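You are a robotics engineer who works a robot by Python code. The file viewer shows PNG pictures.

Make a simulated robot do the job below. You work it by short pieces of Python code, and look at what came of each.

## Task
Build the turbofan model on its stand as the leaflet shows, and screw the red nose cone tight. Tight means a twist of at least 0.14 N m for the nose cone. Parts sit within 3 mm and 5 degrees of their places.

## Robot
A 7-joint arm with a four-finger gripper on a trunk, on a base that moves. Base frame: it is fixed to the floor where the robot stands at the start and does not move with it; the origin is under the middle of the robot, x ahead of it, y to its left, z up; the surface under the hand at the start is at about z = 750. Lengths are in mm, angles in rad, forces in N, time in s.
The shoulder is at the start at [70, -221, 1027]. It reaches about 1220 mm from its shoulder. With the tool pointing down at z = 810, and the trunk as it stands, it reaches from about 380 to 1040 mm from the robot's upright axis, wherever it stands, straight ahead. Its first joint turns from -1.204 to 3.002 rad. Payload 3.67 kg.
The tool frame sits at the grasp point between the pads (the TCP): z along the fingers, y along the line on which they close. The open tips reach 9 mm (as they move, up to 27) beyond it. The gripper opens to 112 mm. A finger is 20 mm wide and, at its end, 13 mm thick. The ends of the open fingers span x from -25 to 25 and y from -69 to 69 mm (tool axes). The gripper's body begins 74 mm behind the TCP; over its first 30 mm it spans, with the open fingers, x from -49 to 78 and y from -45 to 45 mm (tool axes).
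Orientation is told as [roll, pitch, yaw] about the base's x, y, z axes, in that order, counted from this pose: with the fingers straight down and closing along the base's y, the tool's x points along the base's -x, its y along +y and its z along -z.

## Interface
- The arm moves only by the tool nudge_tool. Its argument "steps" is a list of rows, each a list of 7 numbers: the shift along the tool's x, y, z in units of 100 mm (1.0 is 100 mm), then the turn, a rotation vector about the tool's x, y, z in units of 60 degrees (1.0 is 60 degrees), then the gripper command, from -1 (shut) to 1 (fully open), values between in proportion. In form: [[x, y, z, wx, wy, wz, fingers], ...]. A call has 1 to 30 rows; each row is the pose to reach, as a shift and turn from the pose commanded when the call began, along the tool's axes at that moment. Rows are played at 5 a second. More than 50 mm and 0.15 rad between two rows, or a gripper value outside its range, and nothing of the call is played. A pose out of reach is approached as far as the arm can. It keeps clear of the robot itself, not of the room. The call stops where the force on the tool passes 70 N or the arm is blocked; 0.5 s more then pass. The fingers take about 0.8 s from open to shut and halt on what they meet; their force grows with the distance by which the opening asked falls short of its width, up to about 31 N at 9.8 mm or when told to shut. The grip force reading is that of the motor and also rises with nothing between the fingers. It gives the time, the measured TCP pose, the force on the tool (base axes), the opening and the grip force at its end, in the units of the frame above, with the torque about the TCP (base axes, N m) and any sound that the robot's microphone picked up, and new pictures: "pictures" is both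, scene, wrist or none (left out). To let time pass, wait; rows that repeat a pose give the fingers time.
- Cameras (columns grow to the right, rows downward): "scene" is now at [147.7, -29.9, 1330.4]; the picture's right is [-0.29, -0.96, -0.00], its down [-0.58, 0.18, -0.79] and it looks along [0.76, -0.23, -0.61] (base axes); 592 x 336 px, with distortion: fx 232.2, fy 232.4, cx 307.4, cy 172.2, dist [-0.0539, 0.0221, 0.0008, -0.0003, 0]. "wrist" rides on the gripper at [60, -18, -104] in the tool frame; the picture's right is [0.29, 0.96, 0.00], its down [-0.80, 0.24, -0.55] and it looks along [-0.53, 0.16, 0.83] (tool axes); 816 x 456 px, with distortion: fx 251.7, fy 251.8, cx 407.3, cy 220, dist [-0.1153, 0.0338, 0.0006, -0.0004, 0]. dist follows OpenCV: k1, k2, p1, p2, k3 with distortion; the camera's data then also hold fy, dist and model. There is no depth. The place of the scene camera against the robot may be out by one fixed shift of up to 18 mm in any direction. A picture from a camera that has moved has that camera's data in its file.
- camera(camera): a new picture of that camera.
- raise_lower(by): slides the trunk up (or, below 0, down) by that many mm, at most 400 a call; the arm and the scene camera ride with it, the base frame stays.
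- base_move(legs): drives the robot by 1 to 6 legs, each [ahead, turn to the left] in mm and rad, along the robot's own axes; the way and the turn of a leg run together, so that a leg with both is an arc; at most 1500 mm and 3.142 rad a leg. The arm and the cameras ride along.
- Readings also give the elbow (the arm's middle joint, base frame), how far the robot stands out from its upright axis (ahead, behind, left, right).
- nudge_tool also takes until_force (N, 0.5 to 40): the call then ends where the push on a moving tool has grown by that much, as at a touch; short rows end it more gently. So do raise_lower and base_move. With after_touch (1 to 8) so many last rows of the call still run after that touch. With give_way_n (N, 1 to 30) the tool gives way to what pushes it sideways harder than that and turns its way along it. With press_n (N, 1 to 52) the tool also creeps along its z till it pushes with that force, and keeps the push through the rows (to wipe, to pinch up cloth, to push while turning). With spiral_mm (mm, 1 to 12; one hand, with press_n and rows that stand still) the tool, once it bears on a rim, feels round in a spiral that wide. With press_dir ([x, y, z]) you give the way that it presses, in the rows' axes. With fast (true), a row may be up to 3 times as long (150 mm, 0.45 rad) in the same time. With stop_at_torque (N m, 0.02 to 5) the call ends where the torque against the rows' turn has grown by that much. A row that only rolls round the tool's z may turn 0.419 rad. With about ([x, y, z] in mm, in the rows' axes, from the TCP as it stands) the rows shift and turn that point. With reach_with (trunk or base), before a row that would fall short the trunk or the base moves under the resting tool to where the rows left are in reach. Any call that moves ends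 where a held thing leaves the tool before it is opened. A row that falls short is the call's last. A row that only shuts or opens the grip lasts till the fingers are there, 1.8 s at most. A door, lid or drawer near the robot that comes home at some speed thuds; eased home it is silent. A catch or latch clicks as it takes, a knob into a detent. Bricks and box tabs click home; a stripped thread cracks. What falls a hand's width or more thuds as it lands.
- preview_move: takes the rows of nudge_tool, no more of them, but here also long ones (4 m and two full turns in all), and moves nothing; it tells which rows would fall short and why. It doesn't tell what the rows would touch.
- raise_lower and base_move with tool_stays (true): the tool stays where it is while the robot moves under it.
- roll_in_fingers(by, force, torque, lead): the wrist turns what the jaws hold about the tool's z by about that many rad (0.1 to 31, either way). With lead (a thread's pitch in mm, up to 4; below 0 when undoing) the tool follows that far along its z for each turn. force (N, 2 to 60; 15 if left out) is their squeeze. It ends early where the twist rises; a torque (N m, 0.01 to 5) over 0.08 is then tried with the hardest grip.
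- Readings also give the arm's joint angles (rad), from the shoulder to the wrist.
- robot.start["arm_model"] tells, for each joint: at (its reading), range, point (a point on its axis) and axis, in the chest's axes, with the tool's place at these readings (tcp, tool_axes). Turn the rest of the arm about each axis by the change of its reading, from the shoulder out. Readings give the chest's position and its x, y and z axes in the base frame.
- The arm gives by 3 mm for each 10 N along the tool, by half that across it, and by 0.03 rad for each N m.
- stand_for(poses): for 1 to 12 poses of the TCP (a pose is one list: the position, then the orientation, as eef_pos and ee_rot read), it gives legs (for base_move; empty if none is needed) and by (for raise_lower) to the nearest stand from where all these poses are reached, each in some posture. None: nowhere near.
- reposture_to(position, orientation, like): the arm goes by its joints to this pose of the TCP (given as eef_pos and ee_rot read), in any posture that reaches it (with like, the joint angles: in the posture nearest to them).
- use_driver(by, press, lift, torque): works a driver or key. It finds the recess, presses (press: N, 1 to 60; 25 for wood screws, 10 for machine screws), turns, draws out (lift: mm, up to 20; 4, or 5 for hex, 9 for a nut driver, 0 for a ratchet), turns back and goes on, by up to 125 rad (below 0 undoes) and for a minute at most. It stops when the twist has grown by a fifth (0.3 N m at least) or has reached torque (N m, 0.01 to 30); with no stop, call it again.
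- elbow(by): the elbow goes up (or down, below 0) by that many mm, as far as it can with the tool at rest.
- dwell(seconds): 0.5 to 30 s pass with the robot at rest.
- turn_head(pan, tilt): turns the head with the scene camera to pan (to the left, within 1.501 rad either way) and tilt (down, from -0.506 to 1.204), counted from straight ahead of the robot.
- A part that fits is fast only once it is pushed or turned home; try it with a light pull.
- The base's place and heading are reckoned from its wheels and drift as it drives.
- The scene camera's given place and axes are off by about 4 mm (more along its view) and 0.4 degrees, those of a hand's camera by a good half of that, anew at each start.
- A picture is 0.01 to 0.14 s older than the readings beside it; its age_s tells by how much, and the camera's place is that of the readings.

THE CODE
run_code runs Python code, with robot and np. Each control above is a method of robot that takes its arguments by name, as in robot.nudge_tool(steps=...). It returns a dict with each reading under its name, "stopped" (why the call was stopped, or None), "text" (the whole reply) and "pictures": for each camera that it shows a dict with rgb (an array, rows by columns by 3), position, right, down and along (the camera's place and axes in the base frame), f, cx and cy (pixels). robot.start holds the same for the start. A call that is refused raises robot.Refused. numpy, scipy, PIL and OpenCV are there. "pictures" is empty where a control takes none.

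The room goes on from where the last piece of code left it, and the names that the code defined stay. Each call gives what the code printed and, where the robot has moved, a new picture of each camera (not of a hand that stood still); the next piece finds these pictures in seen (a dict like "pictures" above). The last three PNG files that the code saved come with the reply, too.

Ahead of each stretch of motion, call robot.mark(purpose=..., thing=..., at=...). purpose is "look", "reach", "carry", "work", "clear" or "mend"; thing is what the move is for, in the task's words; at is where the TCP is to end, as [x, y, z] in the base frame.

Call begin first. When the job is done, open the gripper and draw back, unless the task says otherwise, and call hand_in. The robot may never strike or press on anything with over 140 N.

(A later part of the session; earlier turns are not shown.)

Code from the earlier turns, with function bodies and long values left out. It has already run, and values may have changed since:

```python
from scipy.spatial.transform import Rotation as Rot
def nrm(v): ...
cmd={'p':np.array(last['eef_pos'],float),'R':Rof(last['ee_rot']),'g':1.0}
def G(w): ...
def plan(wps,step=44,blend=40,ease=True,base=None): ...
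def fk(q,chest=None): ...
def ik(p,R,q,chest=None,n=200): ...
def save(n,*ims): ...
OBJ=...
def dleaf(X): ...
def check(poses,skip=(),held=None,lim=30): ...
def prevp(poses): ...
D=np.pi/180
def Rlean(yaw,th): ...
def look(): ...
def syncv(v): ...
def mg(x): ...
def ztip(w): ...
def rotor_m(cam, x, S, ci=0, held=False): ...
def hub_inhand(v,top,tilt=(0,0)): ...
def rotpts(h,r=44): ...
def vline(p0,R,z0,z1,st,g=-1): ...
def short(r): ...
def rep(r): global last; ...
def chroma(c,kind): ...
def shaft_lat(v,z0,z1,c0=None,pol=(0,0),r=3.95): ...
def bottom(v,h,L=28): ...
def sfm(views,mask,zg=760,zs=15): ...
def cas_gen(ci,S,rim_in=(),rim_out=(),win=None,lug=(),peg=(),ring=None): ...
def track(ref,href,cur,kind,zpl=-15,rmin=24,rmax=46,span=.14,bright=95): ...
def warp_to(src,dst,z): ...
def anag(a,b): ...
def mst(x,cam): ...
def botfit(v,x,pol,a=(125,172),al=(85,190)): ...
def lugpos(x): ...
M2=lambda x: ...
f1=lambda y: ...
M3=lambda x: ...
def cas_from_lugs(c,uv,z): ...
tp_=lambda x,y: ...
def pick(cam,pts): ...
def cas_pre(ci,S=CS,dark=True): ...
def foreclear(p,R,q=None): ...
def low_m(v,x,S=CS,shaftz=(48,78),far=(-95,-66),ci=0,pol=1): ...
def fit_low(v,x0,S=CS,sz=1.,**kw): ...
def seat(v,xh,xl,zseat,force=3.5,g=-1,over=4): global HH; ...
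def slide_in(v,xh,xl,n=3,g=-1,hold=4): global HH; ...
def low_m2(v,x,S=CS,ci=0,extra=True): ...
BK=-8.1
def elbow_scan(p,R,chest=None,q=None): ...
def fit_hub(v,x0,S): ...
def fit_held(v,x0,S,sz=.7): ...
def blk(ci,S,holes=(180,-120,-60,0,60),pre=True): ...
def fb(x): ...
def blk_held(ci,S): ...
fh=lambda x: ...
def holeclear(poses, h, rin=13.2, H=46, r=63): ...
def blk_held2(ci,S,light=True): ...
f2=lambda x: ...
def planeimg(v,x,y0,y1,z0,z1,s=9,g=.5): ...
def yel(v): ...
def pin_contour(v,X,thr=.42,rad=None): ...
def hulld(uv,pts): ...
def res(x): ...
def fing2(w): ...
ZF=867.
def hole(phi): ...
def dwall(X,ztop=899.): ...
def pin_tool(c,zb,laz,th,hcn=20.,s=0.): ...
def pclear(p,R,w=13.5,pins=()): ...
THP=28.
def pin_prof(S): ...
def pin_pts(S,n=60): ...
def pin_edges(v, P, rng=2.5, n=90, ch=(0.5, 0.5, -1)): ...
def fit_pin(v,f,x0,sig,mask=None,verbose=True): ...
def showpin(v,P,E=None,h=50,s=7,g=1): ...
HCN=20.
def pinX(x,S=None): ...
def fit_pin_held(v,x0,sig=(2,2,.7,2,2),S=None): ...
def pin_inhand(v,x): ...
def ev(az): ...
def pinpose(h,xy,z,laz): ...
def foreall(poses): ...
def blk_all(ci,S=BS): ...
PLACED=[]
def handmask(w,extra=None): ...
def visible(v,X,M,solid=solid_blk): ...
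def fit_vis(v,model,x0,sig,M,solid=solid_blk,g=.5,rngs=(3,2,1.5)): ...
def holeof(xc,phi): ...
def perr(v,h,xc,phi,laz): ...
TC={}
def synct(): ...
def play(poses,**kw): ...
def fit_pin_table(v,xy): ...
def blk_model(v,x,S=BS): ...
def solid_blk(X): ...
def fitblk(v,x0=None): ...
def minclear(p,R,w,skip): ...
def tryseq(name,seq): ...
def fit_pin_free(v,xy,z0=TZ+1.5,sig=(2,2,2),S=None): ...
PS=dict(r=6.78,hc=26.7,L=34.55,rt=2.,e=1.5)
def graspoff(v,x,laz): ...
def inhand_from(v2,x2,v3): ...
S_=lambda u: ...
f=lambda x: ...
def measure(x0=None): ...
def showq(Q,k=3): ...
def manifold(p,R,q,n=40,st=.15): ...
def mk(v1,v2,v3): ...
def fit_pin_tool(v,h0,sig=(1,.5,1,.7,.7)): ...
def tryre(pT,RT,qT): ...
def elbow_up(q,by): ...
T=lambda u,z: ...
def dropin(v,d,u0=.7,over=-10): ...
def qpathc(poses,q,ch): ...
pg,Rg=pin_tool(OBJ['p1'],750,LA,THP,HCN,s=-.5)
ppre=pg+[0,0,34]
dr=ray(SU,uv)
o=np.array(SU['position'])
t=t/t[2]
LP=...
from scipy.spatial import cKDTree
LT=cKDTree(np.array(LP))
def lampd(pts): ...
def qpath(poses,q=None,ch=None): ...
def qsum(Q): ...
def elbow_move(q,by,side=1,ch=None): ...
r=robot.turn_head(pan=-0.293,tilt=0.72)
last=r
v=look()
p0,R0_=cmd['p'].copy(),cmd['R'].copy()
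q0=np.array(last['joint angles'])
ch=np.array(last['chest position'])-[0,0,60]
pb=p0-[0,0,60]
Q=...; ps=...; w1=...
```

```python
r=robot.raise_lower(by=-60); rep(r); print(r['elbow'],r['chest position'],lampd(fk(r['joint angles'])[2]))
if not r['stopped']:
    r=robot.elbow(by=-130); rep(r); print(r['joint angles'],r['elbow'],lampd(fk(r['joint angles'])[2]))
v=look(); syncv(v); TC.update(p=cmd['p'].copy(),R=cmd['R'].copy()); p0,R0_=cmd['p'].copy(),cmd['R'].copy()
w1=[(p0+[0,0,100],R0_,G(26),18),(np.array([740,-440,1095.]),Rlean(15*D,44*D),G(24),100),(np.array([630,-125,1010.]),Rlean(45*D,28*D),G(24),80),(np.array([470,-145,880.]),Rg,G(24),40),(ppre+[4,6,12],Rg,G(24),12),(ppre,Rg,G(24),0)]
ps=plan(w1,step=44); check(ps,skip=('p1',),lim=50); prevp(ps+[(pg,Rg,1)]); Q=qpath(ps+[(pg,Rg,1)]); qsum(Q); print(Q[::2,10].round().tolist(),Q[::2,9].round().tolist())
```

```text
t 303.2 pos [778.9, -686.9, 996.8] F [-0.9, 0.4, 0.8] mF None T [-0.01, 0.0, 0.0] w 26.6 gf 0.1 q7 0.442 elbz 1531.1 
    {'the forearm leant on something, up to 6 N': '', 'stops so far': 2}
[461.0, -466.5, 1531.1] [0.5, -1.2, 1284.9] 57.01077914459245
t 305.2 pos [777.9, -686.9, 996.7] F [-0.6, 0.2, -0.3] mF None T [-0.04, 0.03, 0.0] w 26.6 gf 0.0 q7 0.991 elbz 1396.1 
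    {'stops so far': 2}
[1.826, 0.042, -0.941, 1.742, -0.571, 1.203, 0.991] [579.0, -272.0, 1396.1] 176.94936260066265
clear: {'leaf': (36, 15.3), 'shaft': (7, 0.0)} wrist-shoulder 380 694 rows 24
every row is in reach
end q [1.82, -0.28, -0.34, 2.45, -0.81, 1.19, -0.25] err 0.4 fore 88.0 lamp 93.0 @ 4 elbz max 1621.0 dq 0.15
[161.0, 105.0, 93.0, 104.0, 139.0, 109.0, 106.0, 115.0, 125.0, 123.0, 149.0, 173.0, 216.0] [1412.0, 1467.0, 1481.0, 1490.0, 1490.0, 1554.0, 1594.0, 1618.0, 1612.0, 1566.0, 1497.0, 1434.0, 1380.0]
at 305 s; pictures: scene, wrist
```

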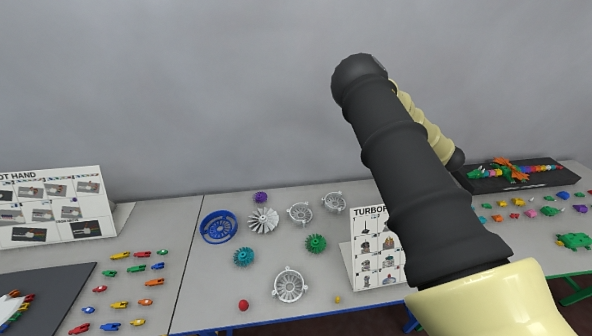

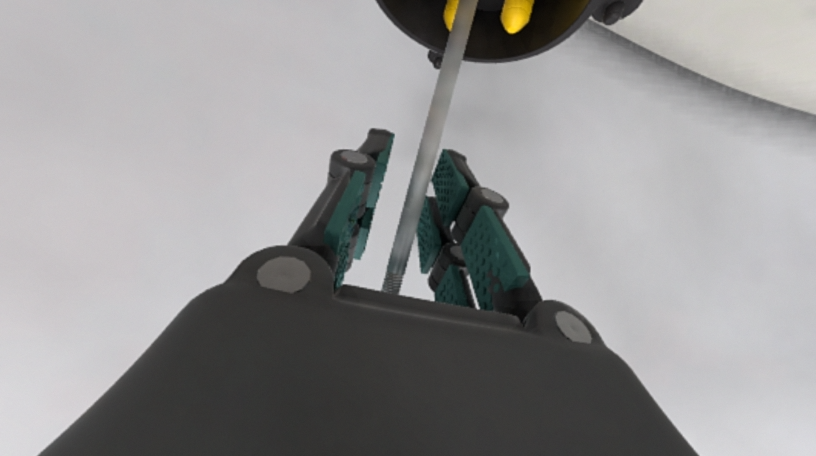

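```python
KP='p1'; robot.mark(purpose='reach',thing='yellow pin',at=[float(x) for x in pg])
r=play(ps); print(r['joint angles'],r['chest position'],r['elbow'])
if not r['stopped']:
    Wx=look(); print(Wx['tp']-ppre)
    xp,im=fit_pin_free(Wx,OBJ[KP],750,sig=(2,2,1)); save('a.png',im)
```

```text
t 307.7 pos [729.8, -419.5, 1081.7] F [0.3, -0.5, -0.8] mF None T [0.05, 0.02, 0.03] w 23.6 gf 0.1 q7 0.867 elbz 1586.8 STOP stopped in row 11: the arm was blocked (forearm on something outside); the commanded pose is now the measured 
    {'the forearm leant on something, up to 124 N': '', 'hardest press of base, trunk or arm so far': '103 N', 'stops so far': 3}
[2.251, -0.208, -0.716, 2.086, -1.105, 1.033, 0.867] [0.6, 1.2, 1283.8] [486.0, -139.7, 1586.8]
at 308 s; hardest press of base, trunk or arm so far: 103 N; pictures: scene, wrist
```

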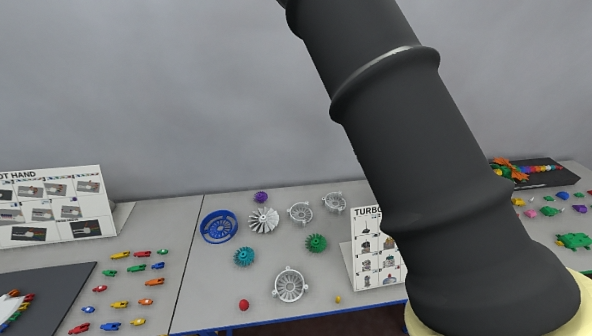

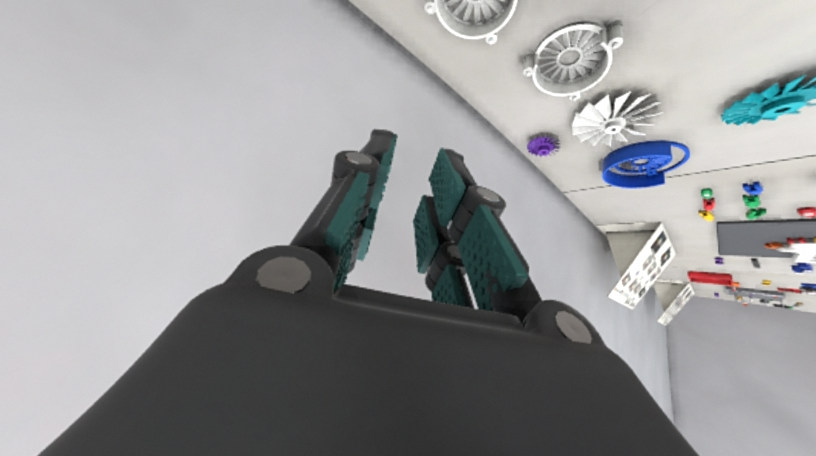

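```python
print(last['text'][-500:])
v=look(); syncv(v); TC.update(p=cmd['p'].copy(),R=cmd['R'].copy()); p0,R0_=cmd['p'].copy(),cmd['R'].copy()
pts=fk(last['joint angles'])[2]; UA=np.linalg.norm(pts[3]-pts[1]); print('upper arm',UA,'lamp now',lampd(pts))
for z in(1284,1247,1215,1200): print(z,'elbow-lamp worst case',round(LT.query([70,-222,z])[0]-UA-62))
check([(p0,R0_,G(24)),(p0-[0,0,80],R0_,G(24))],lim=150)
ch=np.array(last['chest position'])-[0,0,80]; pts=fk(last['joint angles'],ch)[2]; print('forearm-leaflet',dleaf(np.linspace(pts[3],pts[5],40)).min()-43)
```

```text
forearm leant on something, up to 124 N
trunk travel left (down, up): [-732.0, 108.0]
robot x, y, heading: [-0.5, -0.4, 0.002]
stands out: [772.0, 280.0, 300.0, 526.0]
chest position: [0.6, 1.2, 1283.8]
chest axes: [[1.0, -0.0005, -0.0005], [0.0005, 1.0, -0.0017], [0.0005, 0.0017, 1.0]]
head pan, tilt: [-0.291, 0.719]
hardest press of base, trunk or arm so far: 103 N
stops so far: 3
stopped in row 11: the arm was blocked (forearm on something outside); the commanded pose is now the measured one
upper arm 521.2895064774789 lamp now 20.875603334043873
1284 elbow-lamp worst case -13
1247 elbow-lamp worst case 11
1215 elbow-lamp worst case 33
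1200 elbow-lamp worst case 43
clear: {'leaf': (46, 1.0), 'wall': (149, 0.0)} wrist-shoulder 567 578 rows 2
forearm-leaflet 101.56679216575151
at 308 s; hardest press of base, trunk or arm so far: 103 N; pictures: none, as the robot has not moved
```

```python
robot.mark(purpose='mend',thing='elbow away from the lamp',at=[float(x) for x in p0-[0,0,84]])
r=robot.raise_lower(by=-84); rep(r); print(r['chest position'],r['elbow'])
v=look(); syncv(v); TC.update(p=cmd['p'].copy(),R=cmd['R'].copy()); p0,R0_=cmd['p'].copy(),cmd['R'].copy()
def swivel_clear(p,R,ch=None):
    # forearm-leaflet clearance for elbow swivel angles from the top (deg; + = to the robot's left)
    ch=np.array(last['chest position']) if ch is None else ch; S_=ch+[70,-221.5,0]; W=p-R[:,2]*221.5; d=W-S_; L_=np.linalg.norm(d); n=d/L_; FA=481.
    a=(UA**2-FA**2+L_**2)/(2*L_); h=np.sqrt(max(UA**2-a*a,0)); up=nrm(np.array([0,0,1.])-n*n[2]); lf=np.cross(up,n)
    return [round(dleaf(np.linspace(S_+n*a+h*(np.cos(s*D)*up+np.sin(s*D)*lf),W,40)).min()-43) for s in(-60,-40,-20,0,20,40)]
pts=fk(last['joint angles'])[2]; print(np.linalg.norm(pts[5]-pts[3]))
for LA in(95,110,265,330,10):
    pg,Rg=pin_tool(OBJ['p1'],750,LA,THP,HCN,s=-.5); ppre=pg+[0,0,34]; lam=LA if LA>60 else LA+360
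    w1=[(np.array([690,-190,960.]),Rlean((196*.6+lam*.4-180)*D,32*D),G(24),80),(np.array([520,-150,880.]),Rlean((196*.15+lam*.85-180)*D,28*D),G(24),50),(ppre+[14,8,10],Rg,G(24),12),(ppre,Rg,G(24),0)]
    ps=plan(w1,step=44); print('LA',LA); check(ps+[(pg,Rg,G(23))],skip=('p1',),lim=50); prevp(ps+[(pg,Rg,1)]); qsum(qpath(ps+[(pg,Rg,1)])); print('  swivel',np.min([swivel_clear(p,R) for p,R,g in ps+[(pg,Rg,1)]],axis=0))
```

```text
t 309.3 pos [731.1, -420.2, 996.0] F [0.0, 1.5, 1.0] mF None T [0.01, 0.04, 0.04] w 23.6 gf 0.0 q7 0.869 elbz 1503.2 
    {'the forearm leant on something, up to 17 N': '', 'hardest press of base, trunk or arm so far': '103 N', 'stops so far': 3}
[-0.9, -0.5, 1199.8] [486.3, -140.6, 1503.2]
481.405560955168
LA 95
clear: {'leaf': (0, 2.7), 'table': (21, 16.0)} wrist-shoulder 377 554 rows 17
would fall short: row 16 (row 16: joint 4 at its end (1 is at the shoulder); short by 9.0 mm and 0.0 rad; another posture of the arm reaches the last pose; with reach_with the robot looks for a place from which the rows are in reach)
end q [2.22, -0.3, 0.16, 2.49, 1.2, 0.46, 0.68] err 3.1 fore 87.0 lamp 102.0 @ 0 elbz max 1567.0 dq 0.67
  swivel [87 87 87 87 87 87]
LA 110
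clear: {'leaf': (-1, 3.0), 'table': (21, 15.0)} wrist-shoulder 355 555 rows 16
would fall short: row 14, 15, 16 (row 14: joint 4 at its end (1 is at the shoulder); short by 32.0 mm and 0.052 rad; the last pose is in reach with the trunk moved by 50.0 mm; with reach_with the robot looks for a place from which the rows are in reach)
end q [2.14, -0.04, 0.28, 2.51, 1.09, 0.81, 0.44] err 21.1 fore 87.0 lamp 92.0 @ 13 elbz max 1567.0 dq 0.51
  swivel [87 87 87 87 87 87]
LA 265
clear: {'leaf': (-3, 9.3), 'table': (21, 14.0)} wrist-shoulder 372 564 rows 15
would fall short: row 13, 14 (row 13: joint 4 at its end (1 is at the shoulder); short by 11.0 mm and 0.017 rad; another posture of the arm reaches the last pose; with reach_with the robot looks for a place from which the rows are in reach)
end q [2.15, -0.03, -0.25, 2.5, -1.23, 0.77, -0.5] err 6.9 fore 41.0 lamp 90.0 @ 13 elbz max 1521.0 dq 0.21
  swivel [41 41 41 41 41 41]
LA 330
clear: {'leaf': (11, 20.0), 'table': (21, 20.0)} wrist-shoulder 445 581 rows 21
every row is in reach
end q [2.15, -0.31, -0.27, 2.34, -1.97, 0.71, -0.68] err 0.2 fore 17.0 lamp 94.0 @ 0 elbz max 1502.0 dq 0.14
  swivel [17 17 17 17 17 17]
LA 10
clear: {'leaf': (35, 25.0), 'table': (21, 25.0), 'whiteL': (49, 21.0)} wrist-shoulder 455 617 rows 26
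every row is in reach
end q [2.2, -0.34, -0.13, 2.32, -2.48, 0.47, -0.73] err 0.1 fore 61.0 lamp 93.0 @ 0 elbz max 1501.0 dq 0.11
  swivel [36 46 60 61 61 61]
at 309 s; hardest press of base, trunk or arm so far: 103 N; pictures: scene, wrist
```

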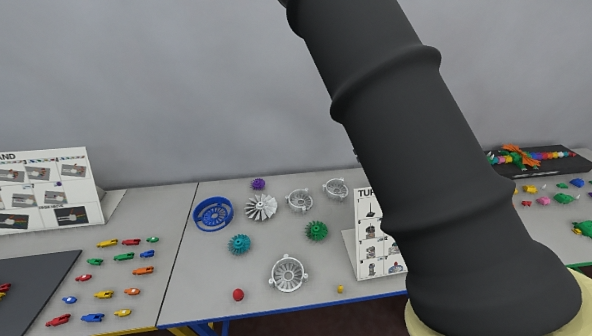

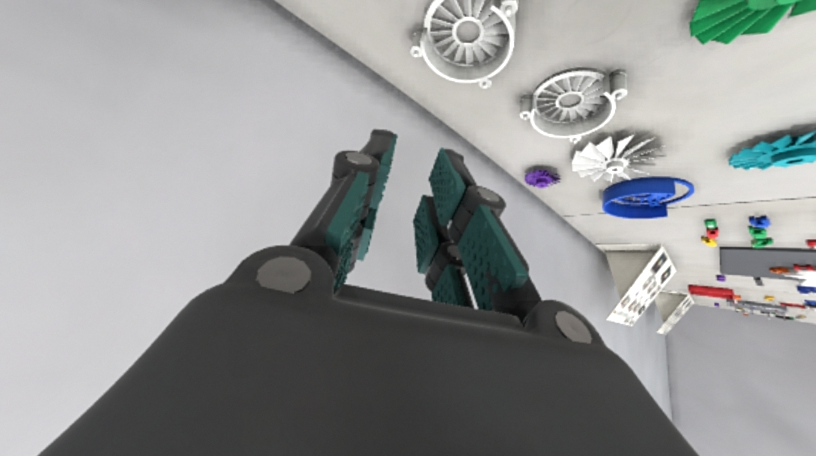

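```python
LP=[]
for sc_ in(485,510,540):
    C=o+dr*(t*sc_)[:,None]; a=nrm(C[2]-C[3]); b=nrm(C[0]-C[3]); n=np.cross(a,b); n*=np.sign(n[0]); L_=np.linalg.norm(C[2]-C[3])
    LP+=[C[3]+a*u+b*w+n*k for u in np.linspace(-10,L_+10,16) for w in np.linspace(-10,L_+10,16) for k in(0,30)]
LT=cKDTree(np.array(LP))
def lampd(pts): return min(LT.query(np.linspace(pts[1],pts[3],12))[0].min()-72,LT.query(np.linspace(pts[3],pts[5],12))[0].min()-72)
print('at the contacts',LT.query([[470,-449,1587],[486,-140,1587]])[0]-72,'worst case',[round(LT.query([70,-222,z])[0]-UA-72) for z in(1200,1175)])
check([(p0-[0,0,25],R0_,G(24))],lim=80)
r=robot.raise_lower(by=-25); rep(r)
v=look(); syncv(v); TC.update(p=cmd['p'].copy(),R=cmd['R'].copy()); p0,R0_=cmd['p'].copy(),cmd['R'].copy()
LA=15.; pg,Rg=pin_tool(OBJ['p1'],750,LA,THP,HCN,s=-.5); ppre=pg+[0,0,34]; lam=LA+360
w1=[(np.array([715,-200,945.]),Rlean((196*.65+lam*.35-180)*D,30*D),G(24),80),(np.array([530,-140,880.]),Rlean((196*.12+lam*.88-180)*D,28*D),G(24),50),(ppre+[14,8,10],Rg,G(24),12),(ppre,Rg,G(24),0)]
ps=plan(w1,step=44); check(ps+[(pg,Rg,G(23))],skip=('p1',),lim=50); prevp(ps+[(pg,Rg,1)]); qsum(qpath(ps+[(pg,Rg,1)])); print('  swivel',np.min([swivel_clear(p,R) for p,R,g in ps+[(pg,Rg,1)]],axis=0))
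```

```text
at the contacts [-10.4  -0.4] worst case [21, 40]
clear: {'leaf': (47, 0.0)} wrist-shoulder 573 573 rows 1
t 310.2 pos [730.4, -419.9, 971.9] F [-0.9, -0.1, -0.2] mF None T [0.0, 0.02, 0.0] w 23.6 gf 0.1 q7 0.869 elbz 1478.2 
    {'hardest press of base, trunk or arm so far': '103 N', 'stops so far': 3}
clear: {'leaf': (39, 26.0), 'table': (21, 26.0), 'whiteL': (47, 22.0)} wrist-shoulder 444 628 rows 27
every row is in reach
end q [2.26, -0.34, -0.1, 2.35, -2.61, 0.46, -0.68] err 0.1 fore 69.0 lamp 104.0 @ 0 elbz max 1499.0 dq 0.11
  swivel [39 53 68 69 69 69]
at 310 s; hardest press of base, trunk or arm so far: 103 N; pictures: scene, wrist
```

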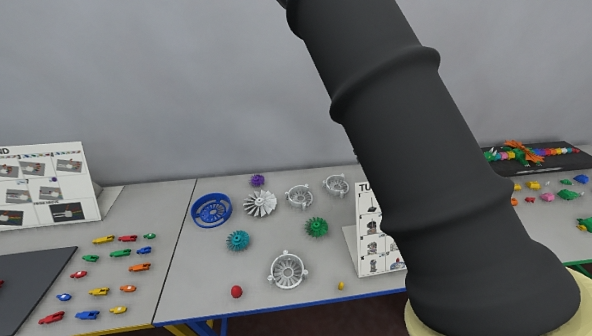

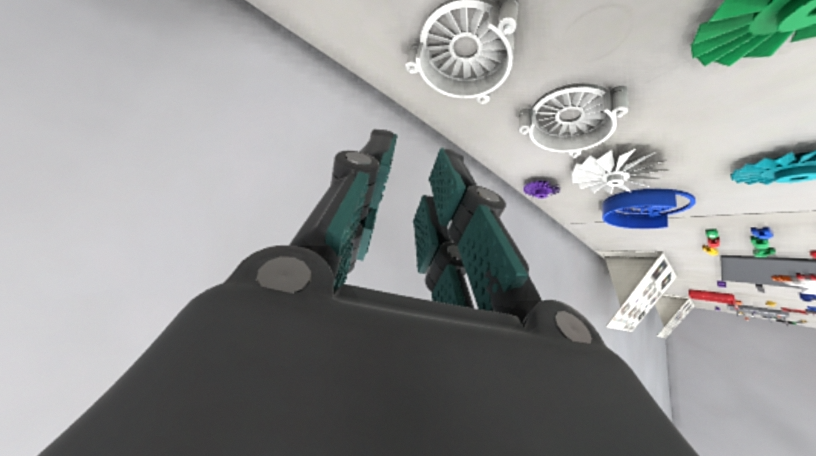

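```python
ps=plan(w1,step=41); print(len(ps))
robot.mark(purpose='reach',thing='yellow pin',at=[float(x) for x in pg])
r=play(ps); print(r['joint angles'],r['chest position'],r['elbow'])
if not r['stopped']:
    Wx=look(); print(Wx['tp']-ppre)
    xp,im=fit_pin_free(Wx,OBJ[KP],750,sig=(2,2,1)); save('a.png',im)
```

```text
28
t 316.3 pos [388.6, -214.8, 836.6] F [-0.6, 0.5, 0.3] mF None T [0.0, -0.04, 0.03] w 23.6 gf 0.1 q7 -0.511 elbz 1501.0 
    {'hardest press of base, trunk or arm so far': '103 N', 'stops so far': 3}
[2.349, -0.279, -0.056, 2.374, -2.787, 0.487, -0.511] [0.7, -1.0, 1175.3] [450.4, -78.3, 1501.0]
[-1.2  1.  -1.6]
pin [396.68, -211.95, 748.55] sd [0.21, 0.1, 0.36] res 0.13 90
at 316 s; hardest press of base, trunk or arm so far: 103 N; pictures: scene, wrist, a.png
```

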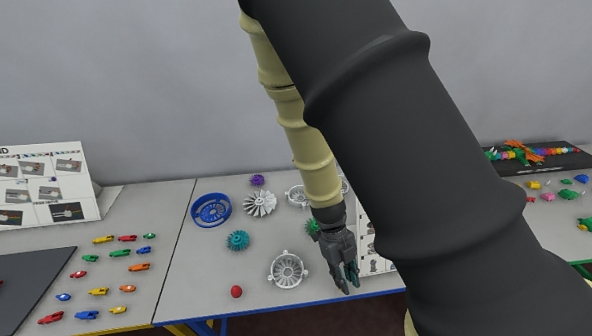

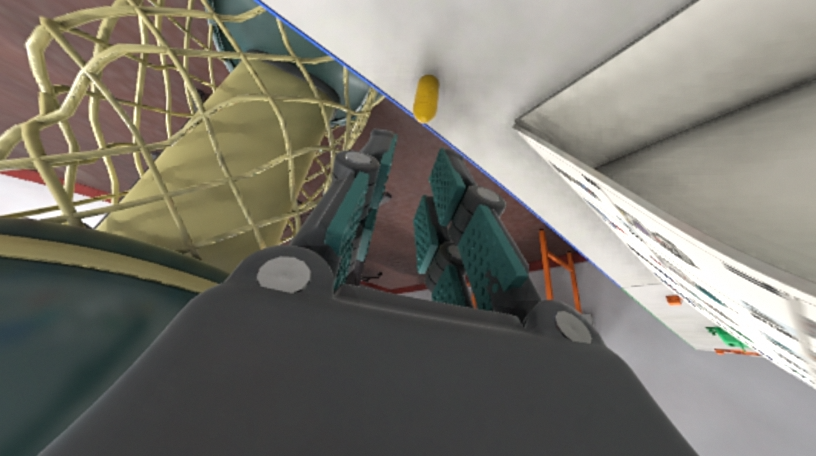

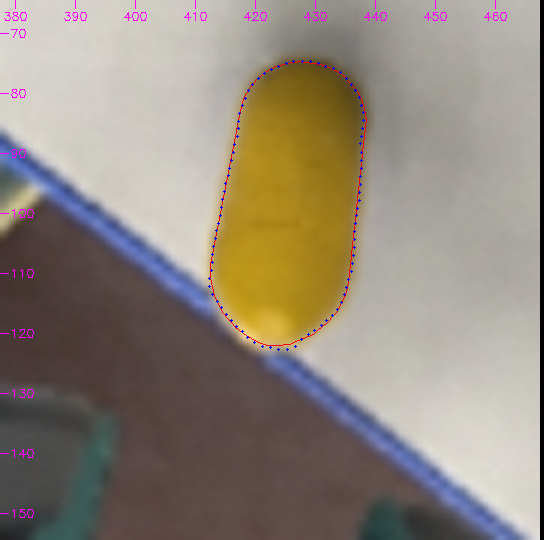

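```python
xp,im=fit_pin_free(Wx,xp,749.5,sig=(2,2,.15))
syncv(Wx); pg,Rg=pin_tool(xp[:2],xp[2],LA,THP,HCN+.3,s=-.5); print(pg-cmd['p'])
ps=[(pg+[0,0,20],Rg,G(23)),(pg+[0,0,5],Rg,G(23)),(pg,Rg,G(23))]; prevp(ps)
r=play(ps); print(r['joint angles'])
Wx2=look(); xp2,im=fit_pin_free(Wx2,xp,xp[2],sig=(2,2,.3)); save('a.png',im); d=graspoff(Wx2,xp2,LA)
```

```text
pin [396.91, -211.84, 748.95] sd [0.22, 0.1, 0.37] res 0.13 90
[ -1.3  -0.6 -33.2]
every row is in reach
t 317.4 pos [388.6, -215.5, 803.1] F [-0.8, 0.1, 0.2] mF None T [0.0, 0.02, 0.01] w 23.6 gf 0.1 q7 -0.578 elbz 1464.6 
    {'hardest press of base, trunk or arm so far': '103 N', 'stops so far': 3}
[2.267, -0.297, -0.073, 2.347, -2.716, 0.44, -0.578]
pin [397.46, -211.48, 750.11] sd [0.19, 0.09, 0.24] res 0.14 90
corner-pin: u -0.20 lat -0.90 height 19.55
at 317 s; hardest press of base, trunk or arm so far: 103 N; pictures: scene, wrist, a.png
```

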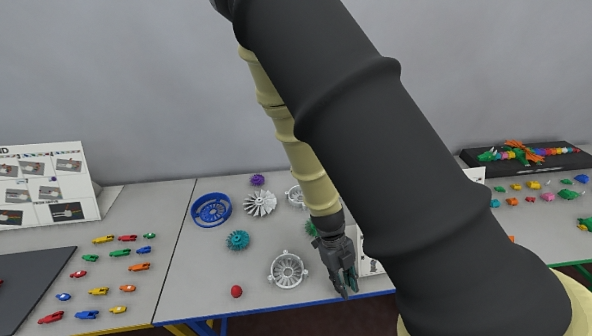

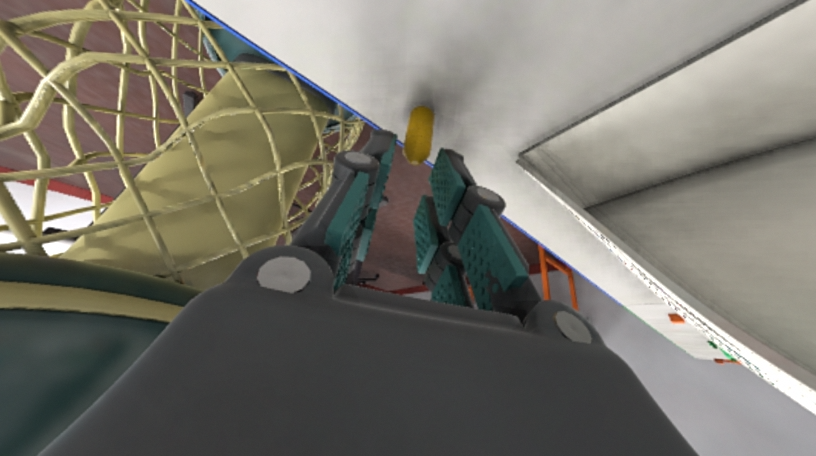

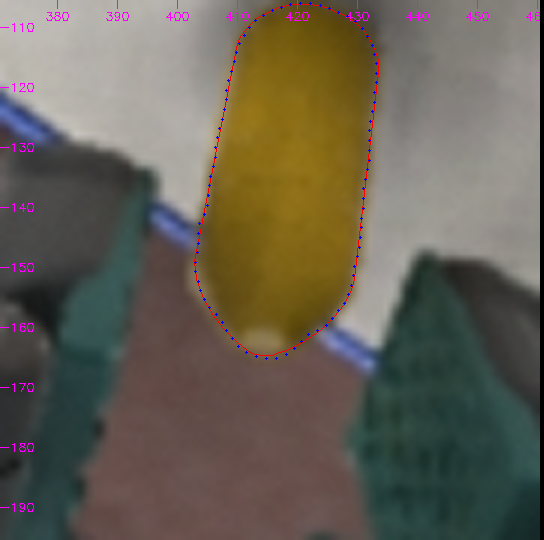

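```python
r=play([(cmd['p'],cmd['R'],-1)]); OBJ.pop(KP)
Wx3=look(); HP,xq=inhand_from(Wx2,xp2,Wx3)
HP=(pin_inhand(Wx3,[*xq[:3],0,0])[0],HP[1])
synct(); print('true cmd - measured',cmd['p']-Wx3['tp'],Rot.from_matrix(cmd['R'].T@Wx3['tR']).as_rotvec()/D*10); p0,R0_=cmd['p'].copy(),cmd['R'].copy()
phi=-120; laz=BK+240; e=ev(laz)
pA,RA=pinpose(HP,hole(phi)+27*e[:2],915,laz)
wps=[(p0+[4,4,60],R0_,-1,25),(np.array([530,-140,900.]),Rlean(175*D,28*D),-1,50),(np.array([725,-200,985.]),Rlean(115*D,28*D),-1,80),(np.array([700,-540,1010.]),Rlean(62*D,28*D),-1,80),(np.array([676,-720,995.]),RA,-1,40),(pA,RA,-1,0)]
ps=plan(wps,step=43); hp=pin_pts(PS,12)@HP[0].T+HP[1]; check(ps,held=hp,lim=60); prevp(ps); qsum(qpath(ps)); print('  swivel',np.min([swivel_clear(p,R) for p,R,g in ps],axis=0))
pE,_=pinpose(HP,hole(phi),ZF-8,laz); print(swivel_clear(pE,RA),pclear(pE,RA,13.5,pins=[180,-60]))
```

```text
t 318.0 pos [388.9, -215.7, 802.9] F [-0.3, -0.4, 0.2] mF [0.23, -0.31, 0.27] T [-0.02, -0.05, 0.03] w 14.0 gf 30.8 q7 -0.578 elbz 1467.4 
    {'hardest press of base, trunk or arm so far': '103 N', 'stops so far': 3}
in hand before [34.4 -0.9 43.1]
pin [397.99, -212.39, 750.21, 0.91, -1.41] sd [0.2, 0.1, 0.32, 0.34, 0.57] res 0.14 84
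held [34.3 -0.2 42.9]
true cmd - measured [-0.1 -0.3  1.3] [ 0.4 -2.7  2. ]
clear: {'leaf': (44, 0.0), 'table': (26, 0.0), 'shaft': (9, 27.0), 'stack': (11, 27.0), 'whiteL': (54, 3.0)} wrist-shoulder 447 833 rows 28
every row is in reach
end q [2.16, 0.39, -0.81, 1.33, -2.09, 1.23, 0.88] err 0.3 fore 76.0 lamp 61.0 @ 17 elbz max 1522.0 dq 0.11
  swivel [51 65 76 76 76 76]
[106, 127, 141, 150, 154, 155] {'wall': -0.0, 'shF': 2.6, 'shB': 8.7, 'floor': 10.8, 'leaf': 153.3, 'room': 97.3, 'pin180': 1.9, 'pin-60': 2.1}
at 318 s; hardest press of base, trunk or arm so far: 103 N; pictures: scene, wrist, a.png
```

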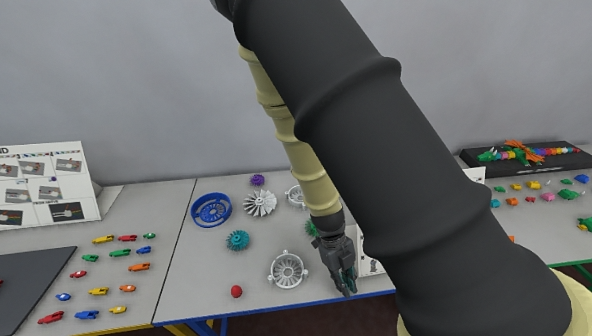

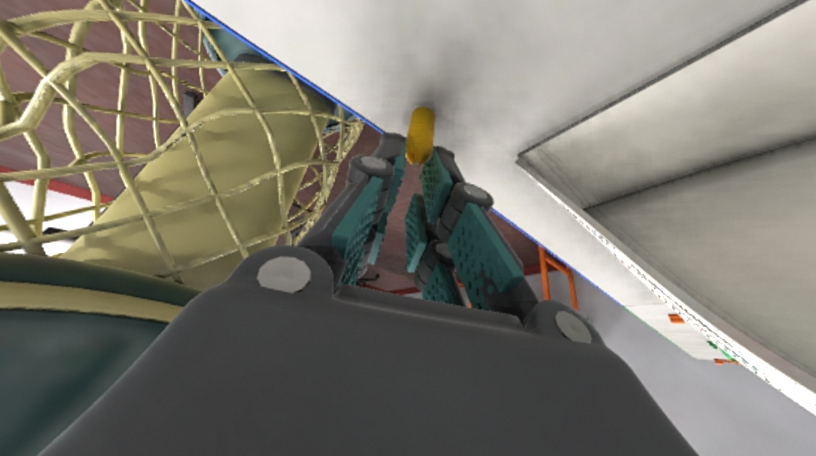

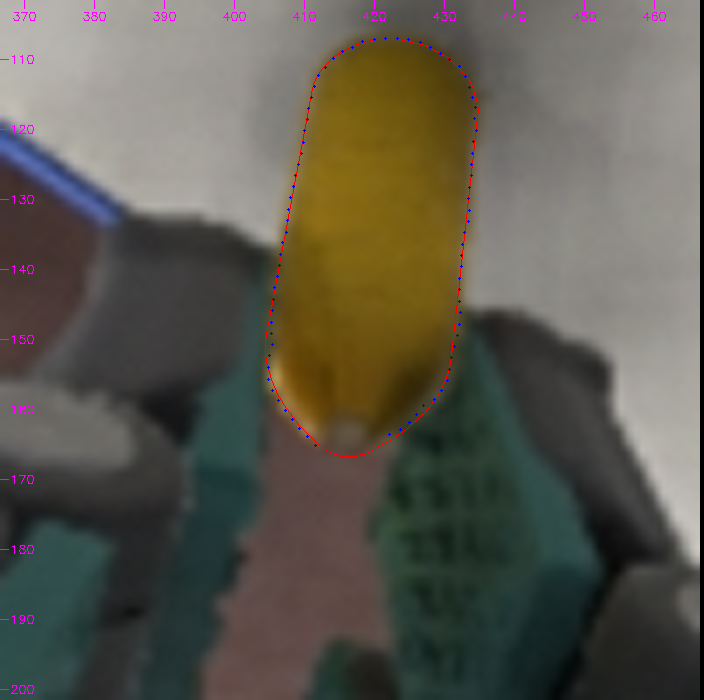

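```python
pA,RA=pinpose(HP,hole(phi)+31*e[:2],918,laz); wps[-1]=(pA,RA,-1,0); ps=plan(wps,step=42); print(len(ps))
robot.mark(purpose='carry',thing='yellow pin',at=[float(x) for x in pE])
r=play(ps); print(r['joint angles'],r['chest position'],r['elbow'])
if not r['stopped']:
    MP=handmask(14,pin_pts(PS)@HP[0].T+HP[1]); v,d=measure()
```

```text
28
t 324.1 pos [726.6, -727.8, 971.1] F [-0.4, -0.5, -0.9] mF None T [0.0, 0.0, 0.02] w 14.0 gf 31.4 q7 0.908 elbz 1428.3 
    {'hardest press of base, trunk or arm so far': '103 N', 'stops so far': 3}
[2.208, 0.428, -0.756, 1.328, -2.171, 1.18, 0.908] [0.6, 0.1, 1175.8] [459.2, -457.0, 1428.3]
fit [760.1, -682.16, 852.85, -8.12, -0.0, 0.0] sd [0.14, 0.16, 0.23, 0.07, 0.04, 0.04] res 0.5 n 154
pin-hole: u 35.19 lat 2.50 z 50.33 tilt [-0.1 -0.2]
at 324 s; hardest press of base, trunk or arm so far: 103 N; pictures: scene, wrist, a.png
```

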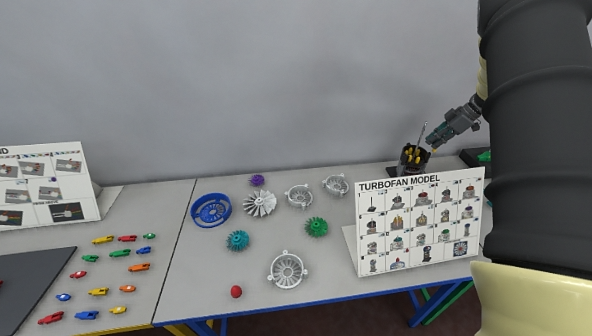

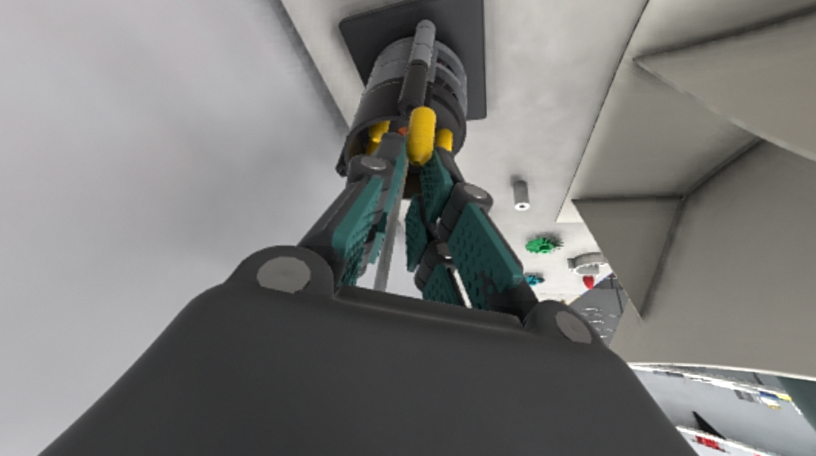

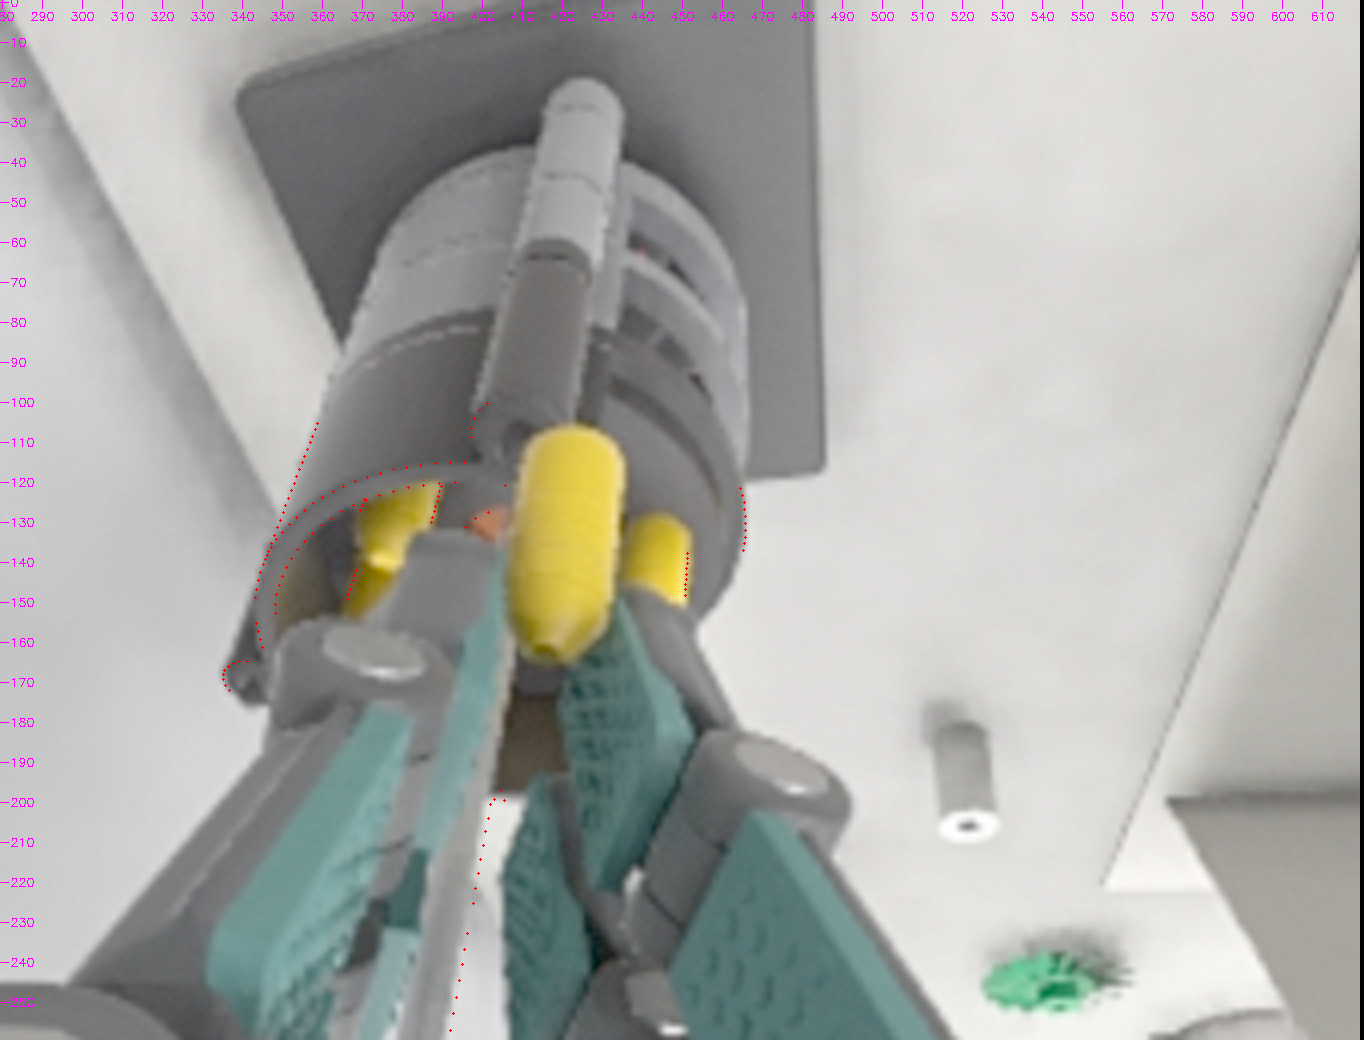

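```python
v,d=measure()
print(d,e,phi,laz)
```

```text
fit [760.09, -682.16, 852.79, -8.12, -0.0, 0.01] sd [0.14, 0.16, 0.25, 0.06, 0.04, 0.04] res 0.48 n 154
pin-hole: u 35.18 lat 2.51 z 50.39 tilt [-0.1 -0.2]
[-19.7 -29.2  50.4] [-0.6 -0.8  0. ] -120 231.9
at 324 s; hardest press of base, trunk or arm so far: 103 N; pictures: a.png
```

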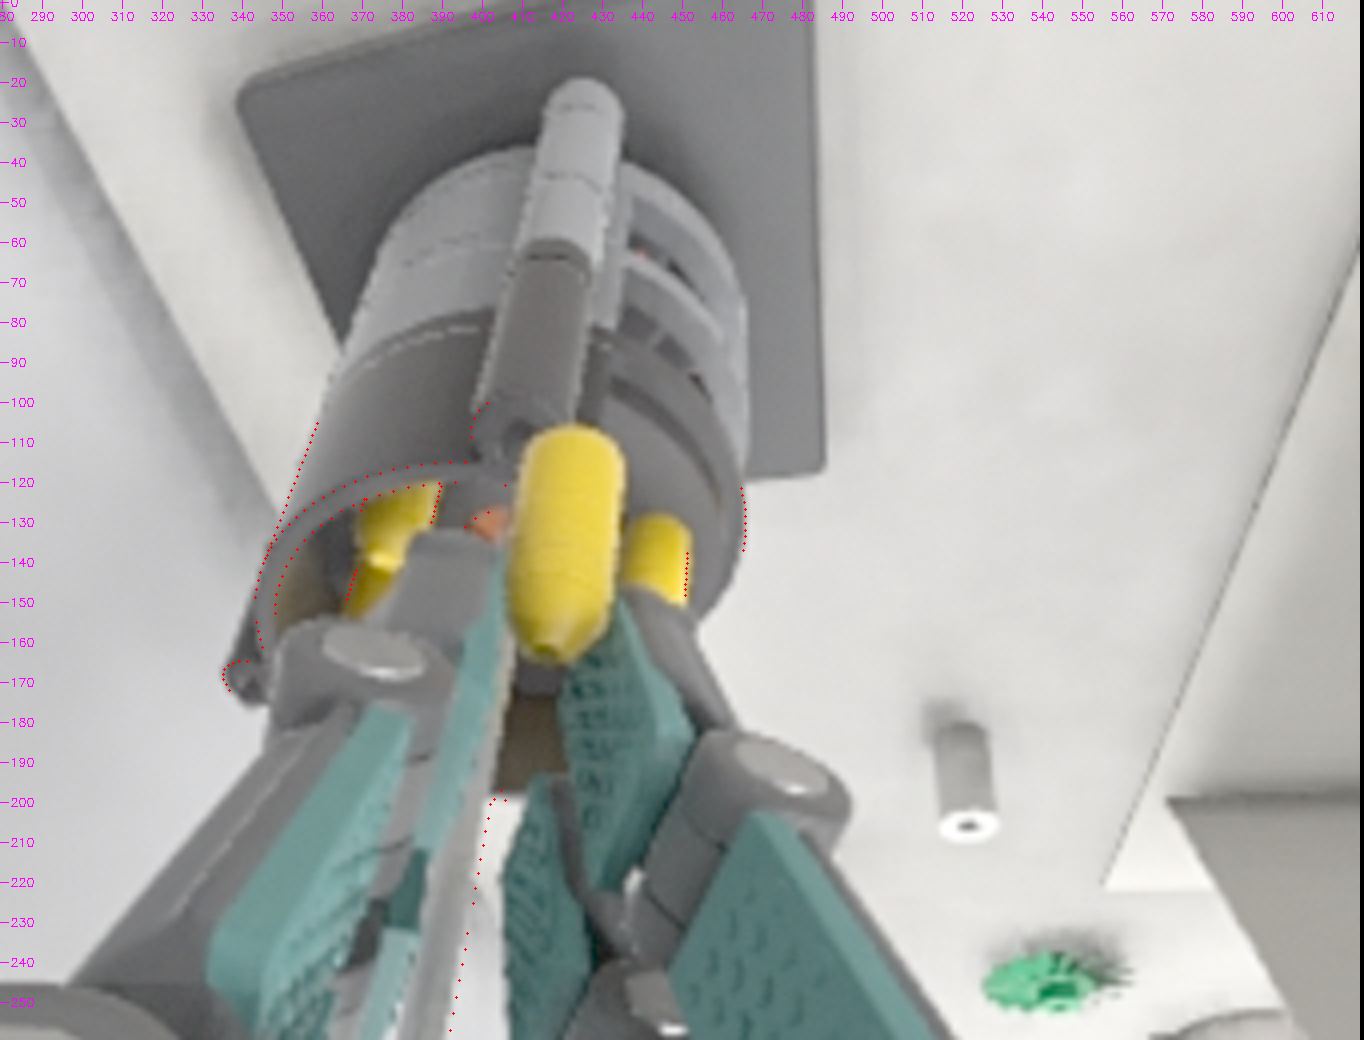

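```python
syncv(v)
R1=cmd['R'].copy(); ph=cmd['p']-d   # TCP when the pin bottom is at the socket mouth
wps=[(ph+e*27+[0,0,49],R1,-1,5),(ph+e*1.2+[0,0,43],R1,-1,7),(ph+e*1.2+[0,0,5],R1,-1)]
ps=plan(wps,step=12)
print(len(ps)); 
for p,R,g in ps: print((p-ph)@e,(p-ph)[2],pclear(p,R,14,PLACED))
Q=qpath(ps); qsum(Q)
```

```text
8
29.500871692283678 49.41526490745184 {'wall': 31.1, 'shF': 10.9, 'shB': 42.5, 'floor': 68.5, 'leaf': 138.9, 'room': 111.1, 'pin180': 59.1, 'pin120': 73.6, 'pin-60': 59.3, 'pin60': 80.3, 'pin0': 73.8}
19.825392086093732 47.331486531649716 {'wall': 29.3, 'shF': 2.9, 'shB': 33.4, 'floor': 65.9, 'leaf': 139.7, 'room': 107.0, 'pin180': 52.7, 'pin120': 67.1, 'pin-60': 53.2, 'pin60': 73.9, 'pin0': 67.6}
9.088292643121543 44.83448666119102 {'wall': 30.4, 'shF': 1.8, 'shB': 24.0, 'floor': 63.4, 'leaf': 142.3, 'room': 101.7, 'pin180': 46.0, 'pin120': 59.9, 'pin-60': 46.5, 'pin60': 66.6, 'pin0': 60.4}
1.528500650399467 38.81215199869507 {'wall': 28.9, 'shF': 1.8, 'shB': 14.7, 'floor': 57.4, 'leaf': 144.8, 'room': 97.9, 'pin180': 38.2, 'pin120': 51.2, 'pin-60': 38.7, 'pin60': 57.7, 'pin0': 51.7}
1.1999999999999729 28.04939816928436 {'wall': 20.0, 'shF': 1.8, 'shB': 7.6, 'floor': 46.6, 'leaf': 145.9, 'room': 97.8, 'pin180': 28.0, 'pin120': 41.8, 'pin-60': 28.7, 'pin60': 48.2, 'pin0': 42.4}
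1.1999999999999729 17.02577295788751 {'wall': 12.3, 'shF': 1.8, 'shB': 7.4, 'floor': 35.6, 'leaf': 147.8, 'room': 97.8, 'pin180': 18.4, 'pin120': 32.4, 'pin-60': 19.3, 'pin60': 38.5, 'pin0': 33.1}
1.1999999999999729 9.008590985962542 {'wall': 8.5, 'shF': 1.8, 'shB': 7.4, 'floor': 27.6, 'leaf': 149.6, 'room': 97.8, 'pin180': 11.9, 'pin120': 25.6, 'pin-60': 12.9, 'pin60': 31.5, 'pin0': 26.4}
1.1999999999999729 5.0 {'wall': 6.9, 'shF': 1.8, 'shB': 7.4, 'floor': 23.6, 'leaf': 150.6, 'room': 97.8, 'pin180': 8.7, 'pin120': 22.2, 'pin-60': 9.9, 'pin60': 28.0, 'pin0': 23.1}
end q [2.15, 0.42, -0.7, 1.34, -2.13, 1.12, 0.9] err 0.1 fore 162.0 lamp 141.0 @ 1 elbz max 1430.0 dq 0.01
at 324 s; hardest press of base, trunk or arm so far: 103 N; pictures: none, as the robot has not moved
```

```python
robot.mark(purpose='carry',thing='yellow pin',at=ps[-1][0].tolist())
r=play(ps,until_force=6)
v,d=measure()
```

```text
t 327.5 pos [746.4, -697.0, 925.0] F [0.7, 0.3, 0.2] mF None T [-0.04, 0.0, -0.05] w 14.0 gf 30.4 q7 0.895 elbz 1405.0 
    {'hardest press of base, trunk or arm so far': '103 N', 'stops so far': 3}
fit [759.84, -681.05, 852.94, -8.09, 0.02, 0.03] sd [0.09, 0.09, 0.13, 0.06, 0.04, 0.07] res 0.44 n 159
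pin-hole: u -0.75 lat -1.05 z 4.26 tilt [-0. -0.]
at 327 s; hardest press of base, trunk or arm so far: 103 N; pictures: scene, wrist, a.png
```

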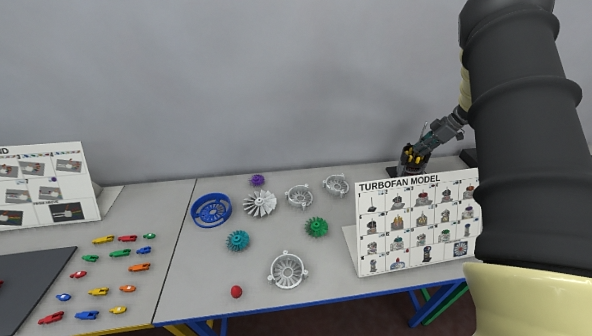

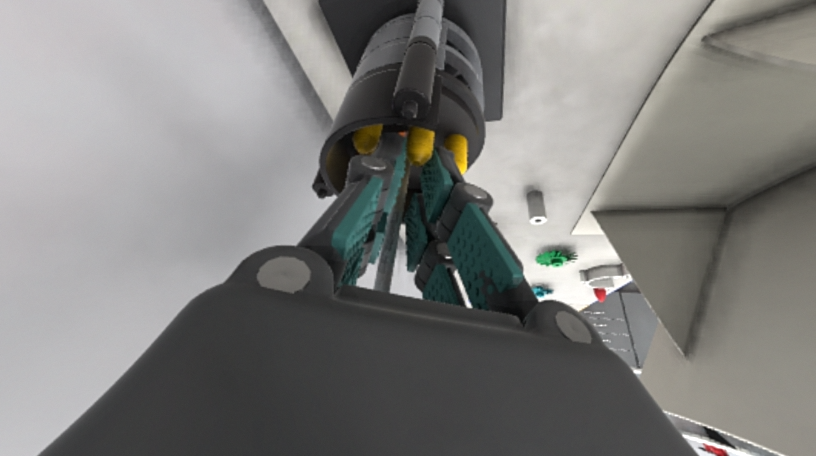

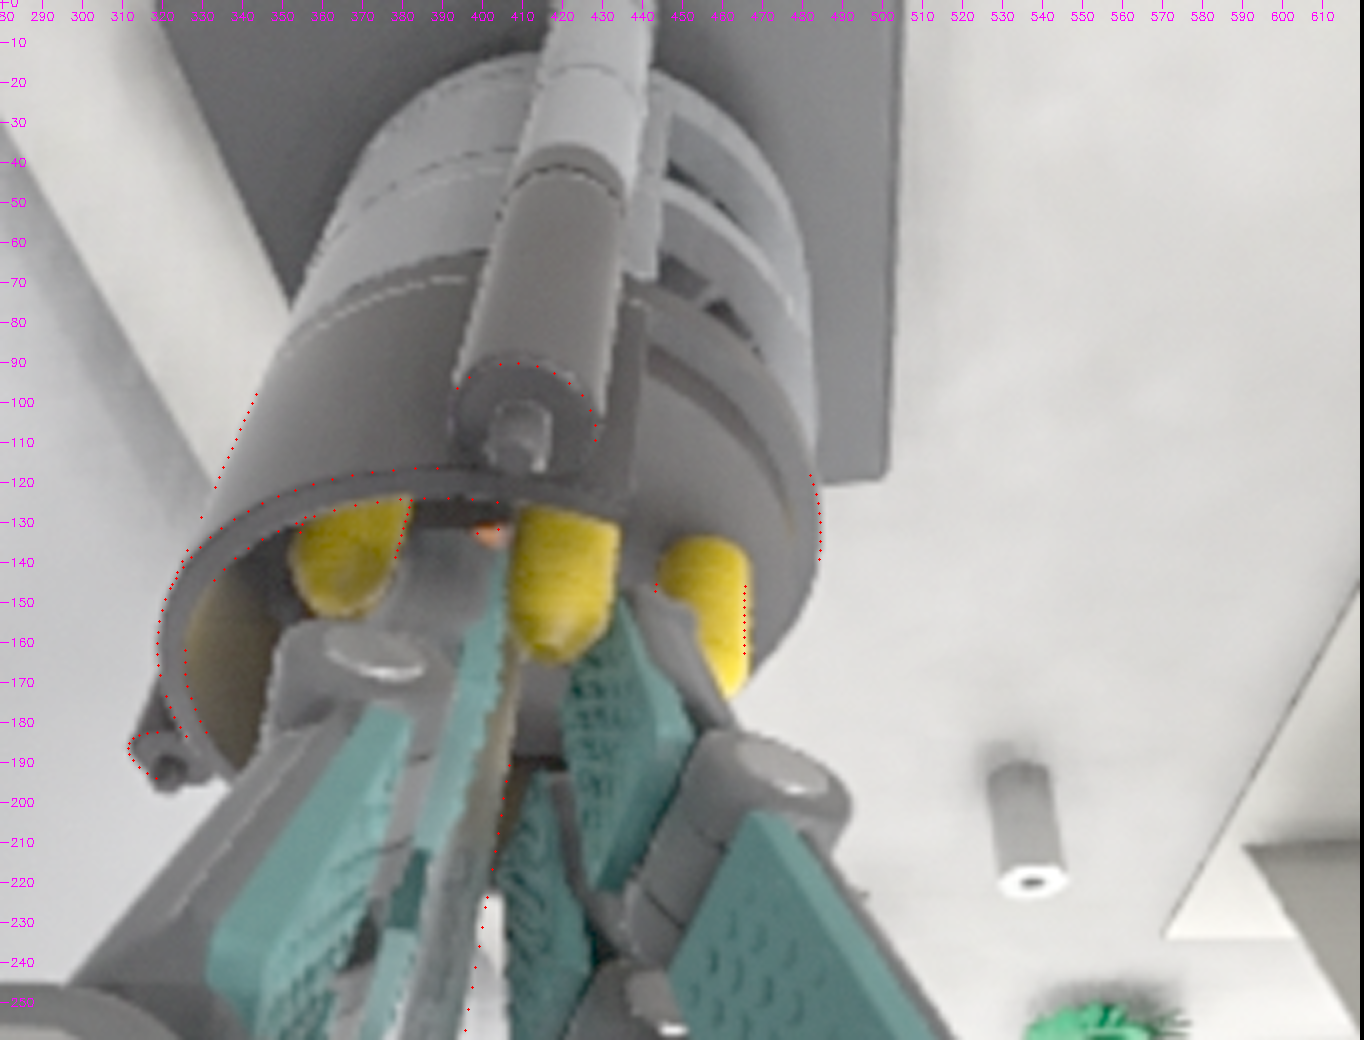

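```python
robot.mark(purpose='carry',thing='yellow pin',at=(v['tp']-d-[0,0,7.5]).tolist())
r=dropin(v,d,0.0)
v,d=measure()
```

```text
t 330.1 pos [747.3, -699.0, 914.6] F [-0.1, 0.2, 0.9] mF None T [-0.01, 0.01, 0.02] w 14.0 gf 31.0 q7 0.895 elbz 1398.4 STOP stopped in row 10: the force on the tool changed by as much as was asked; the commanded pose now lies on the r
    {'hardest press of base, trunk or arm so far': '103 N', 'stops so far': 3}
fit [759.86, -682.37, 853.46, -8.11, 0.0, 0.0] sd [0.09, 0.1, 0.15, 0.05, 0.04, 0.04] res 0.48 n 133
pin-hole: u -0.73 lat 0.23 z -6.75 tilt [-0.1  0.1]
at 330 s; hardest press of base, trunk or arm so far: 103 N; pictures: scene, wrist, a.png
```

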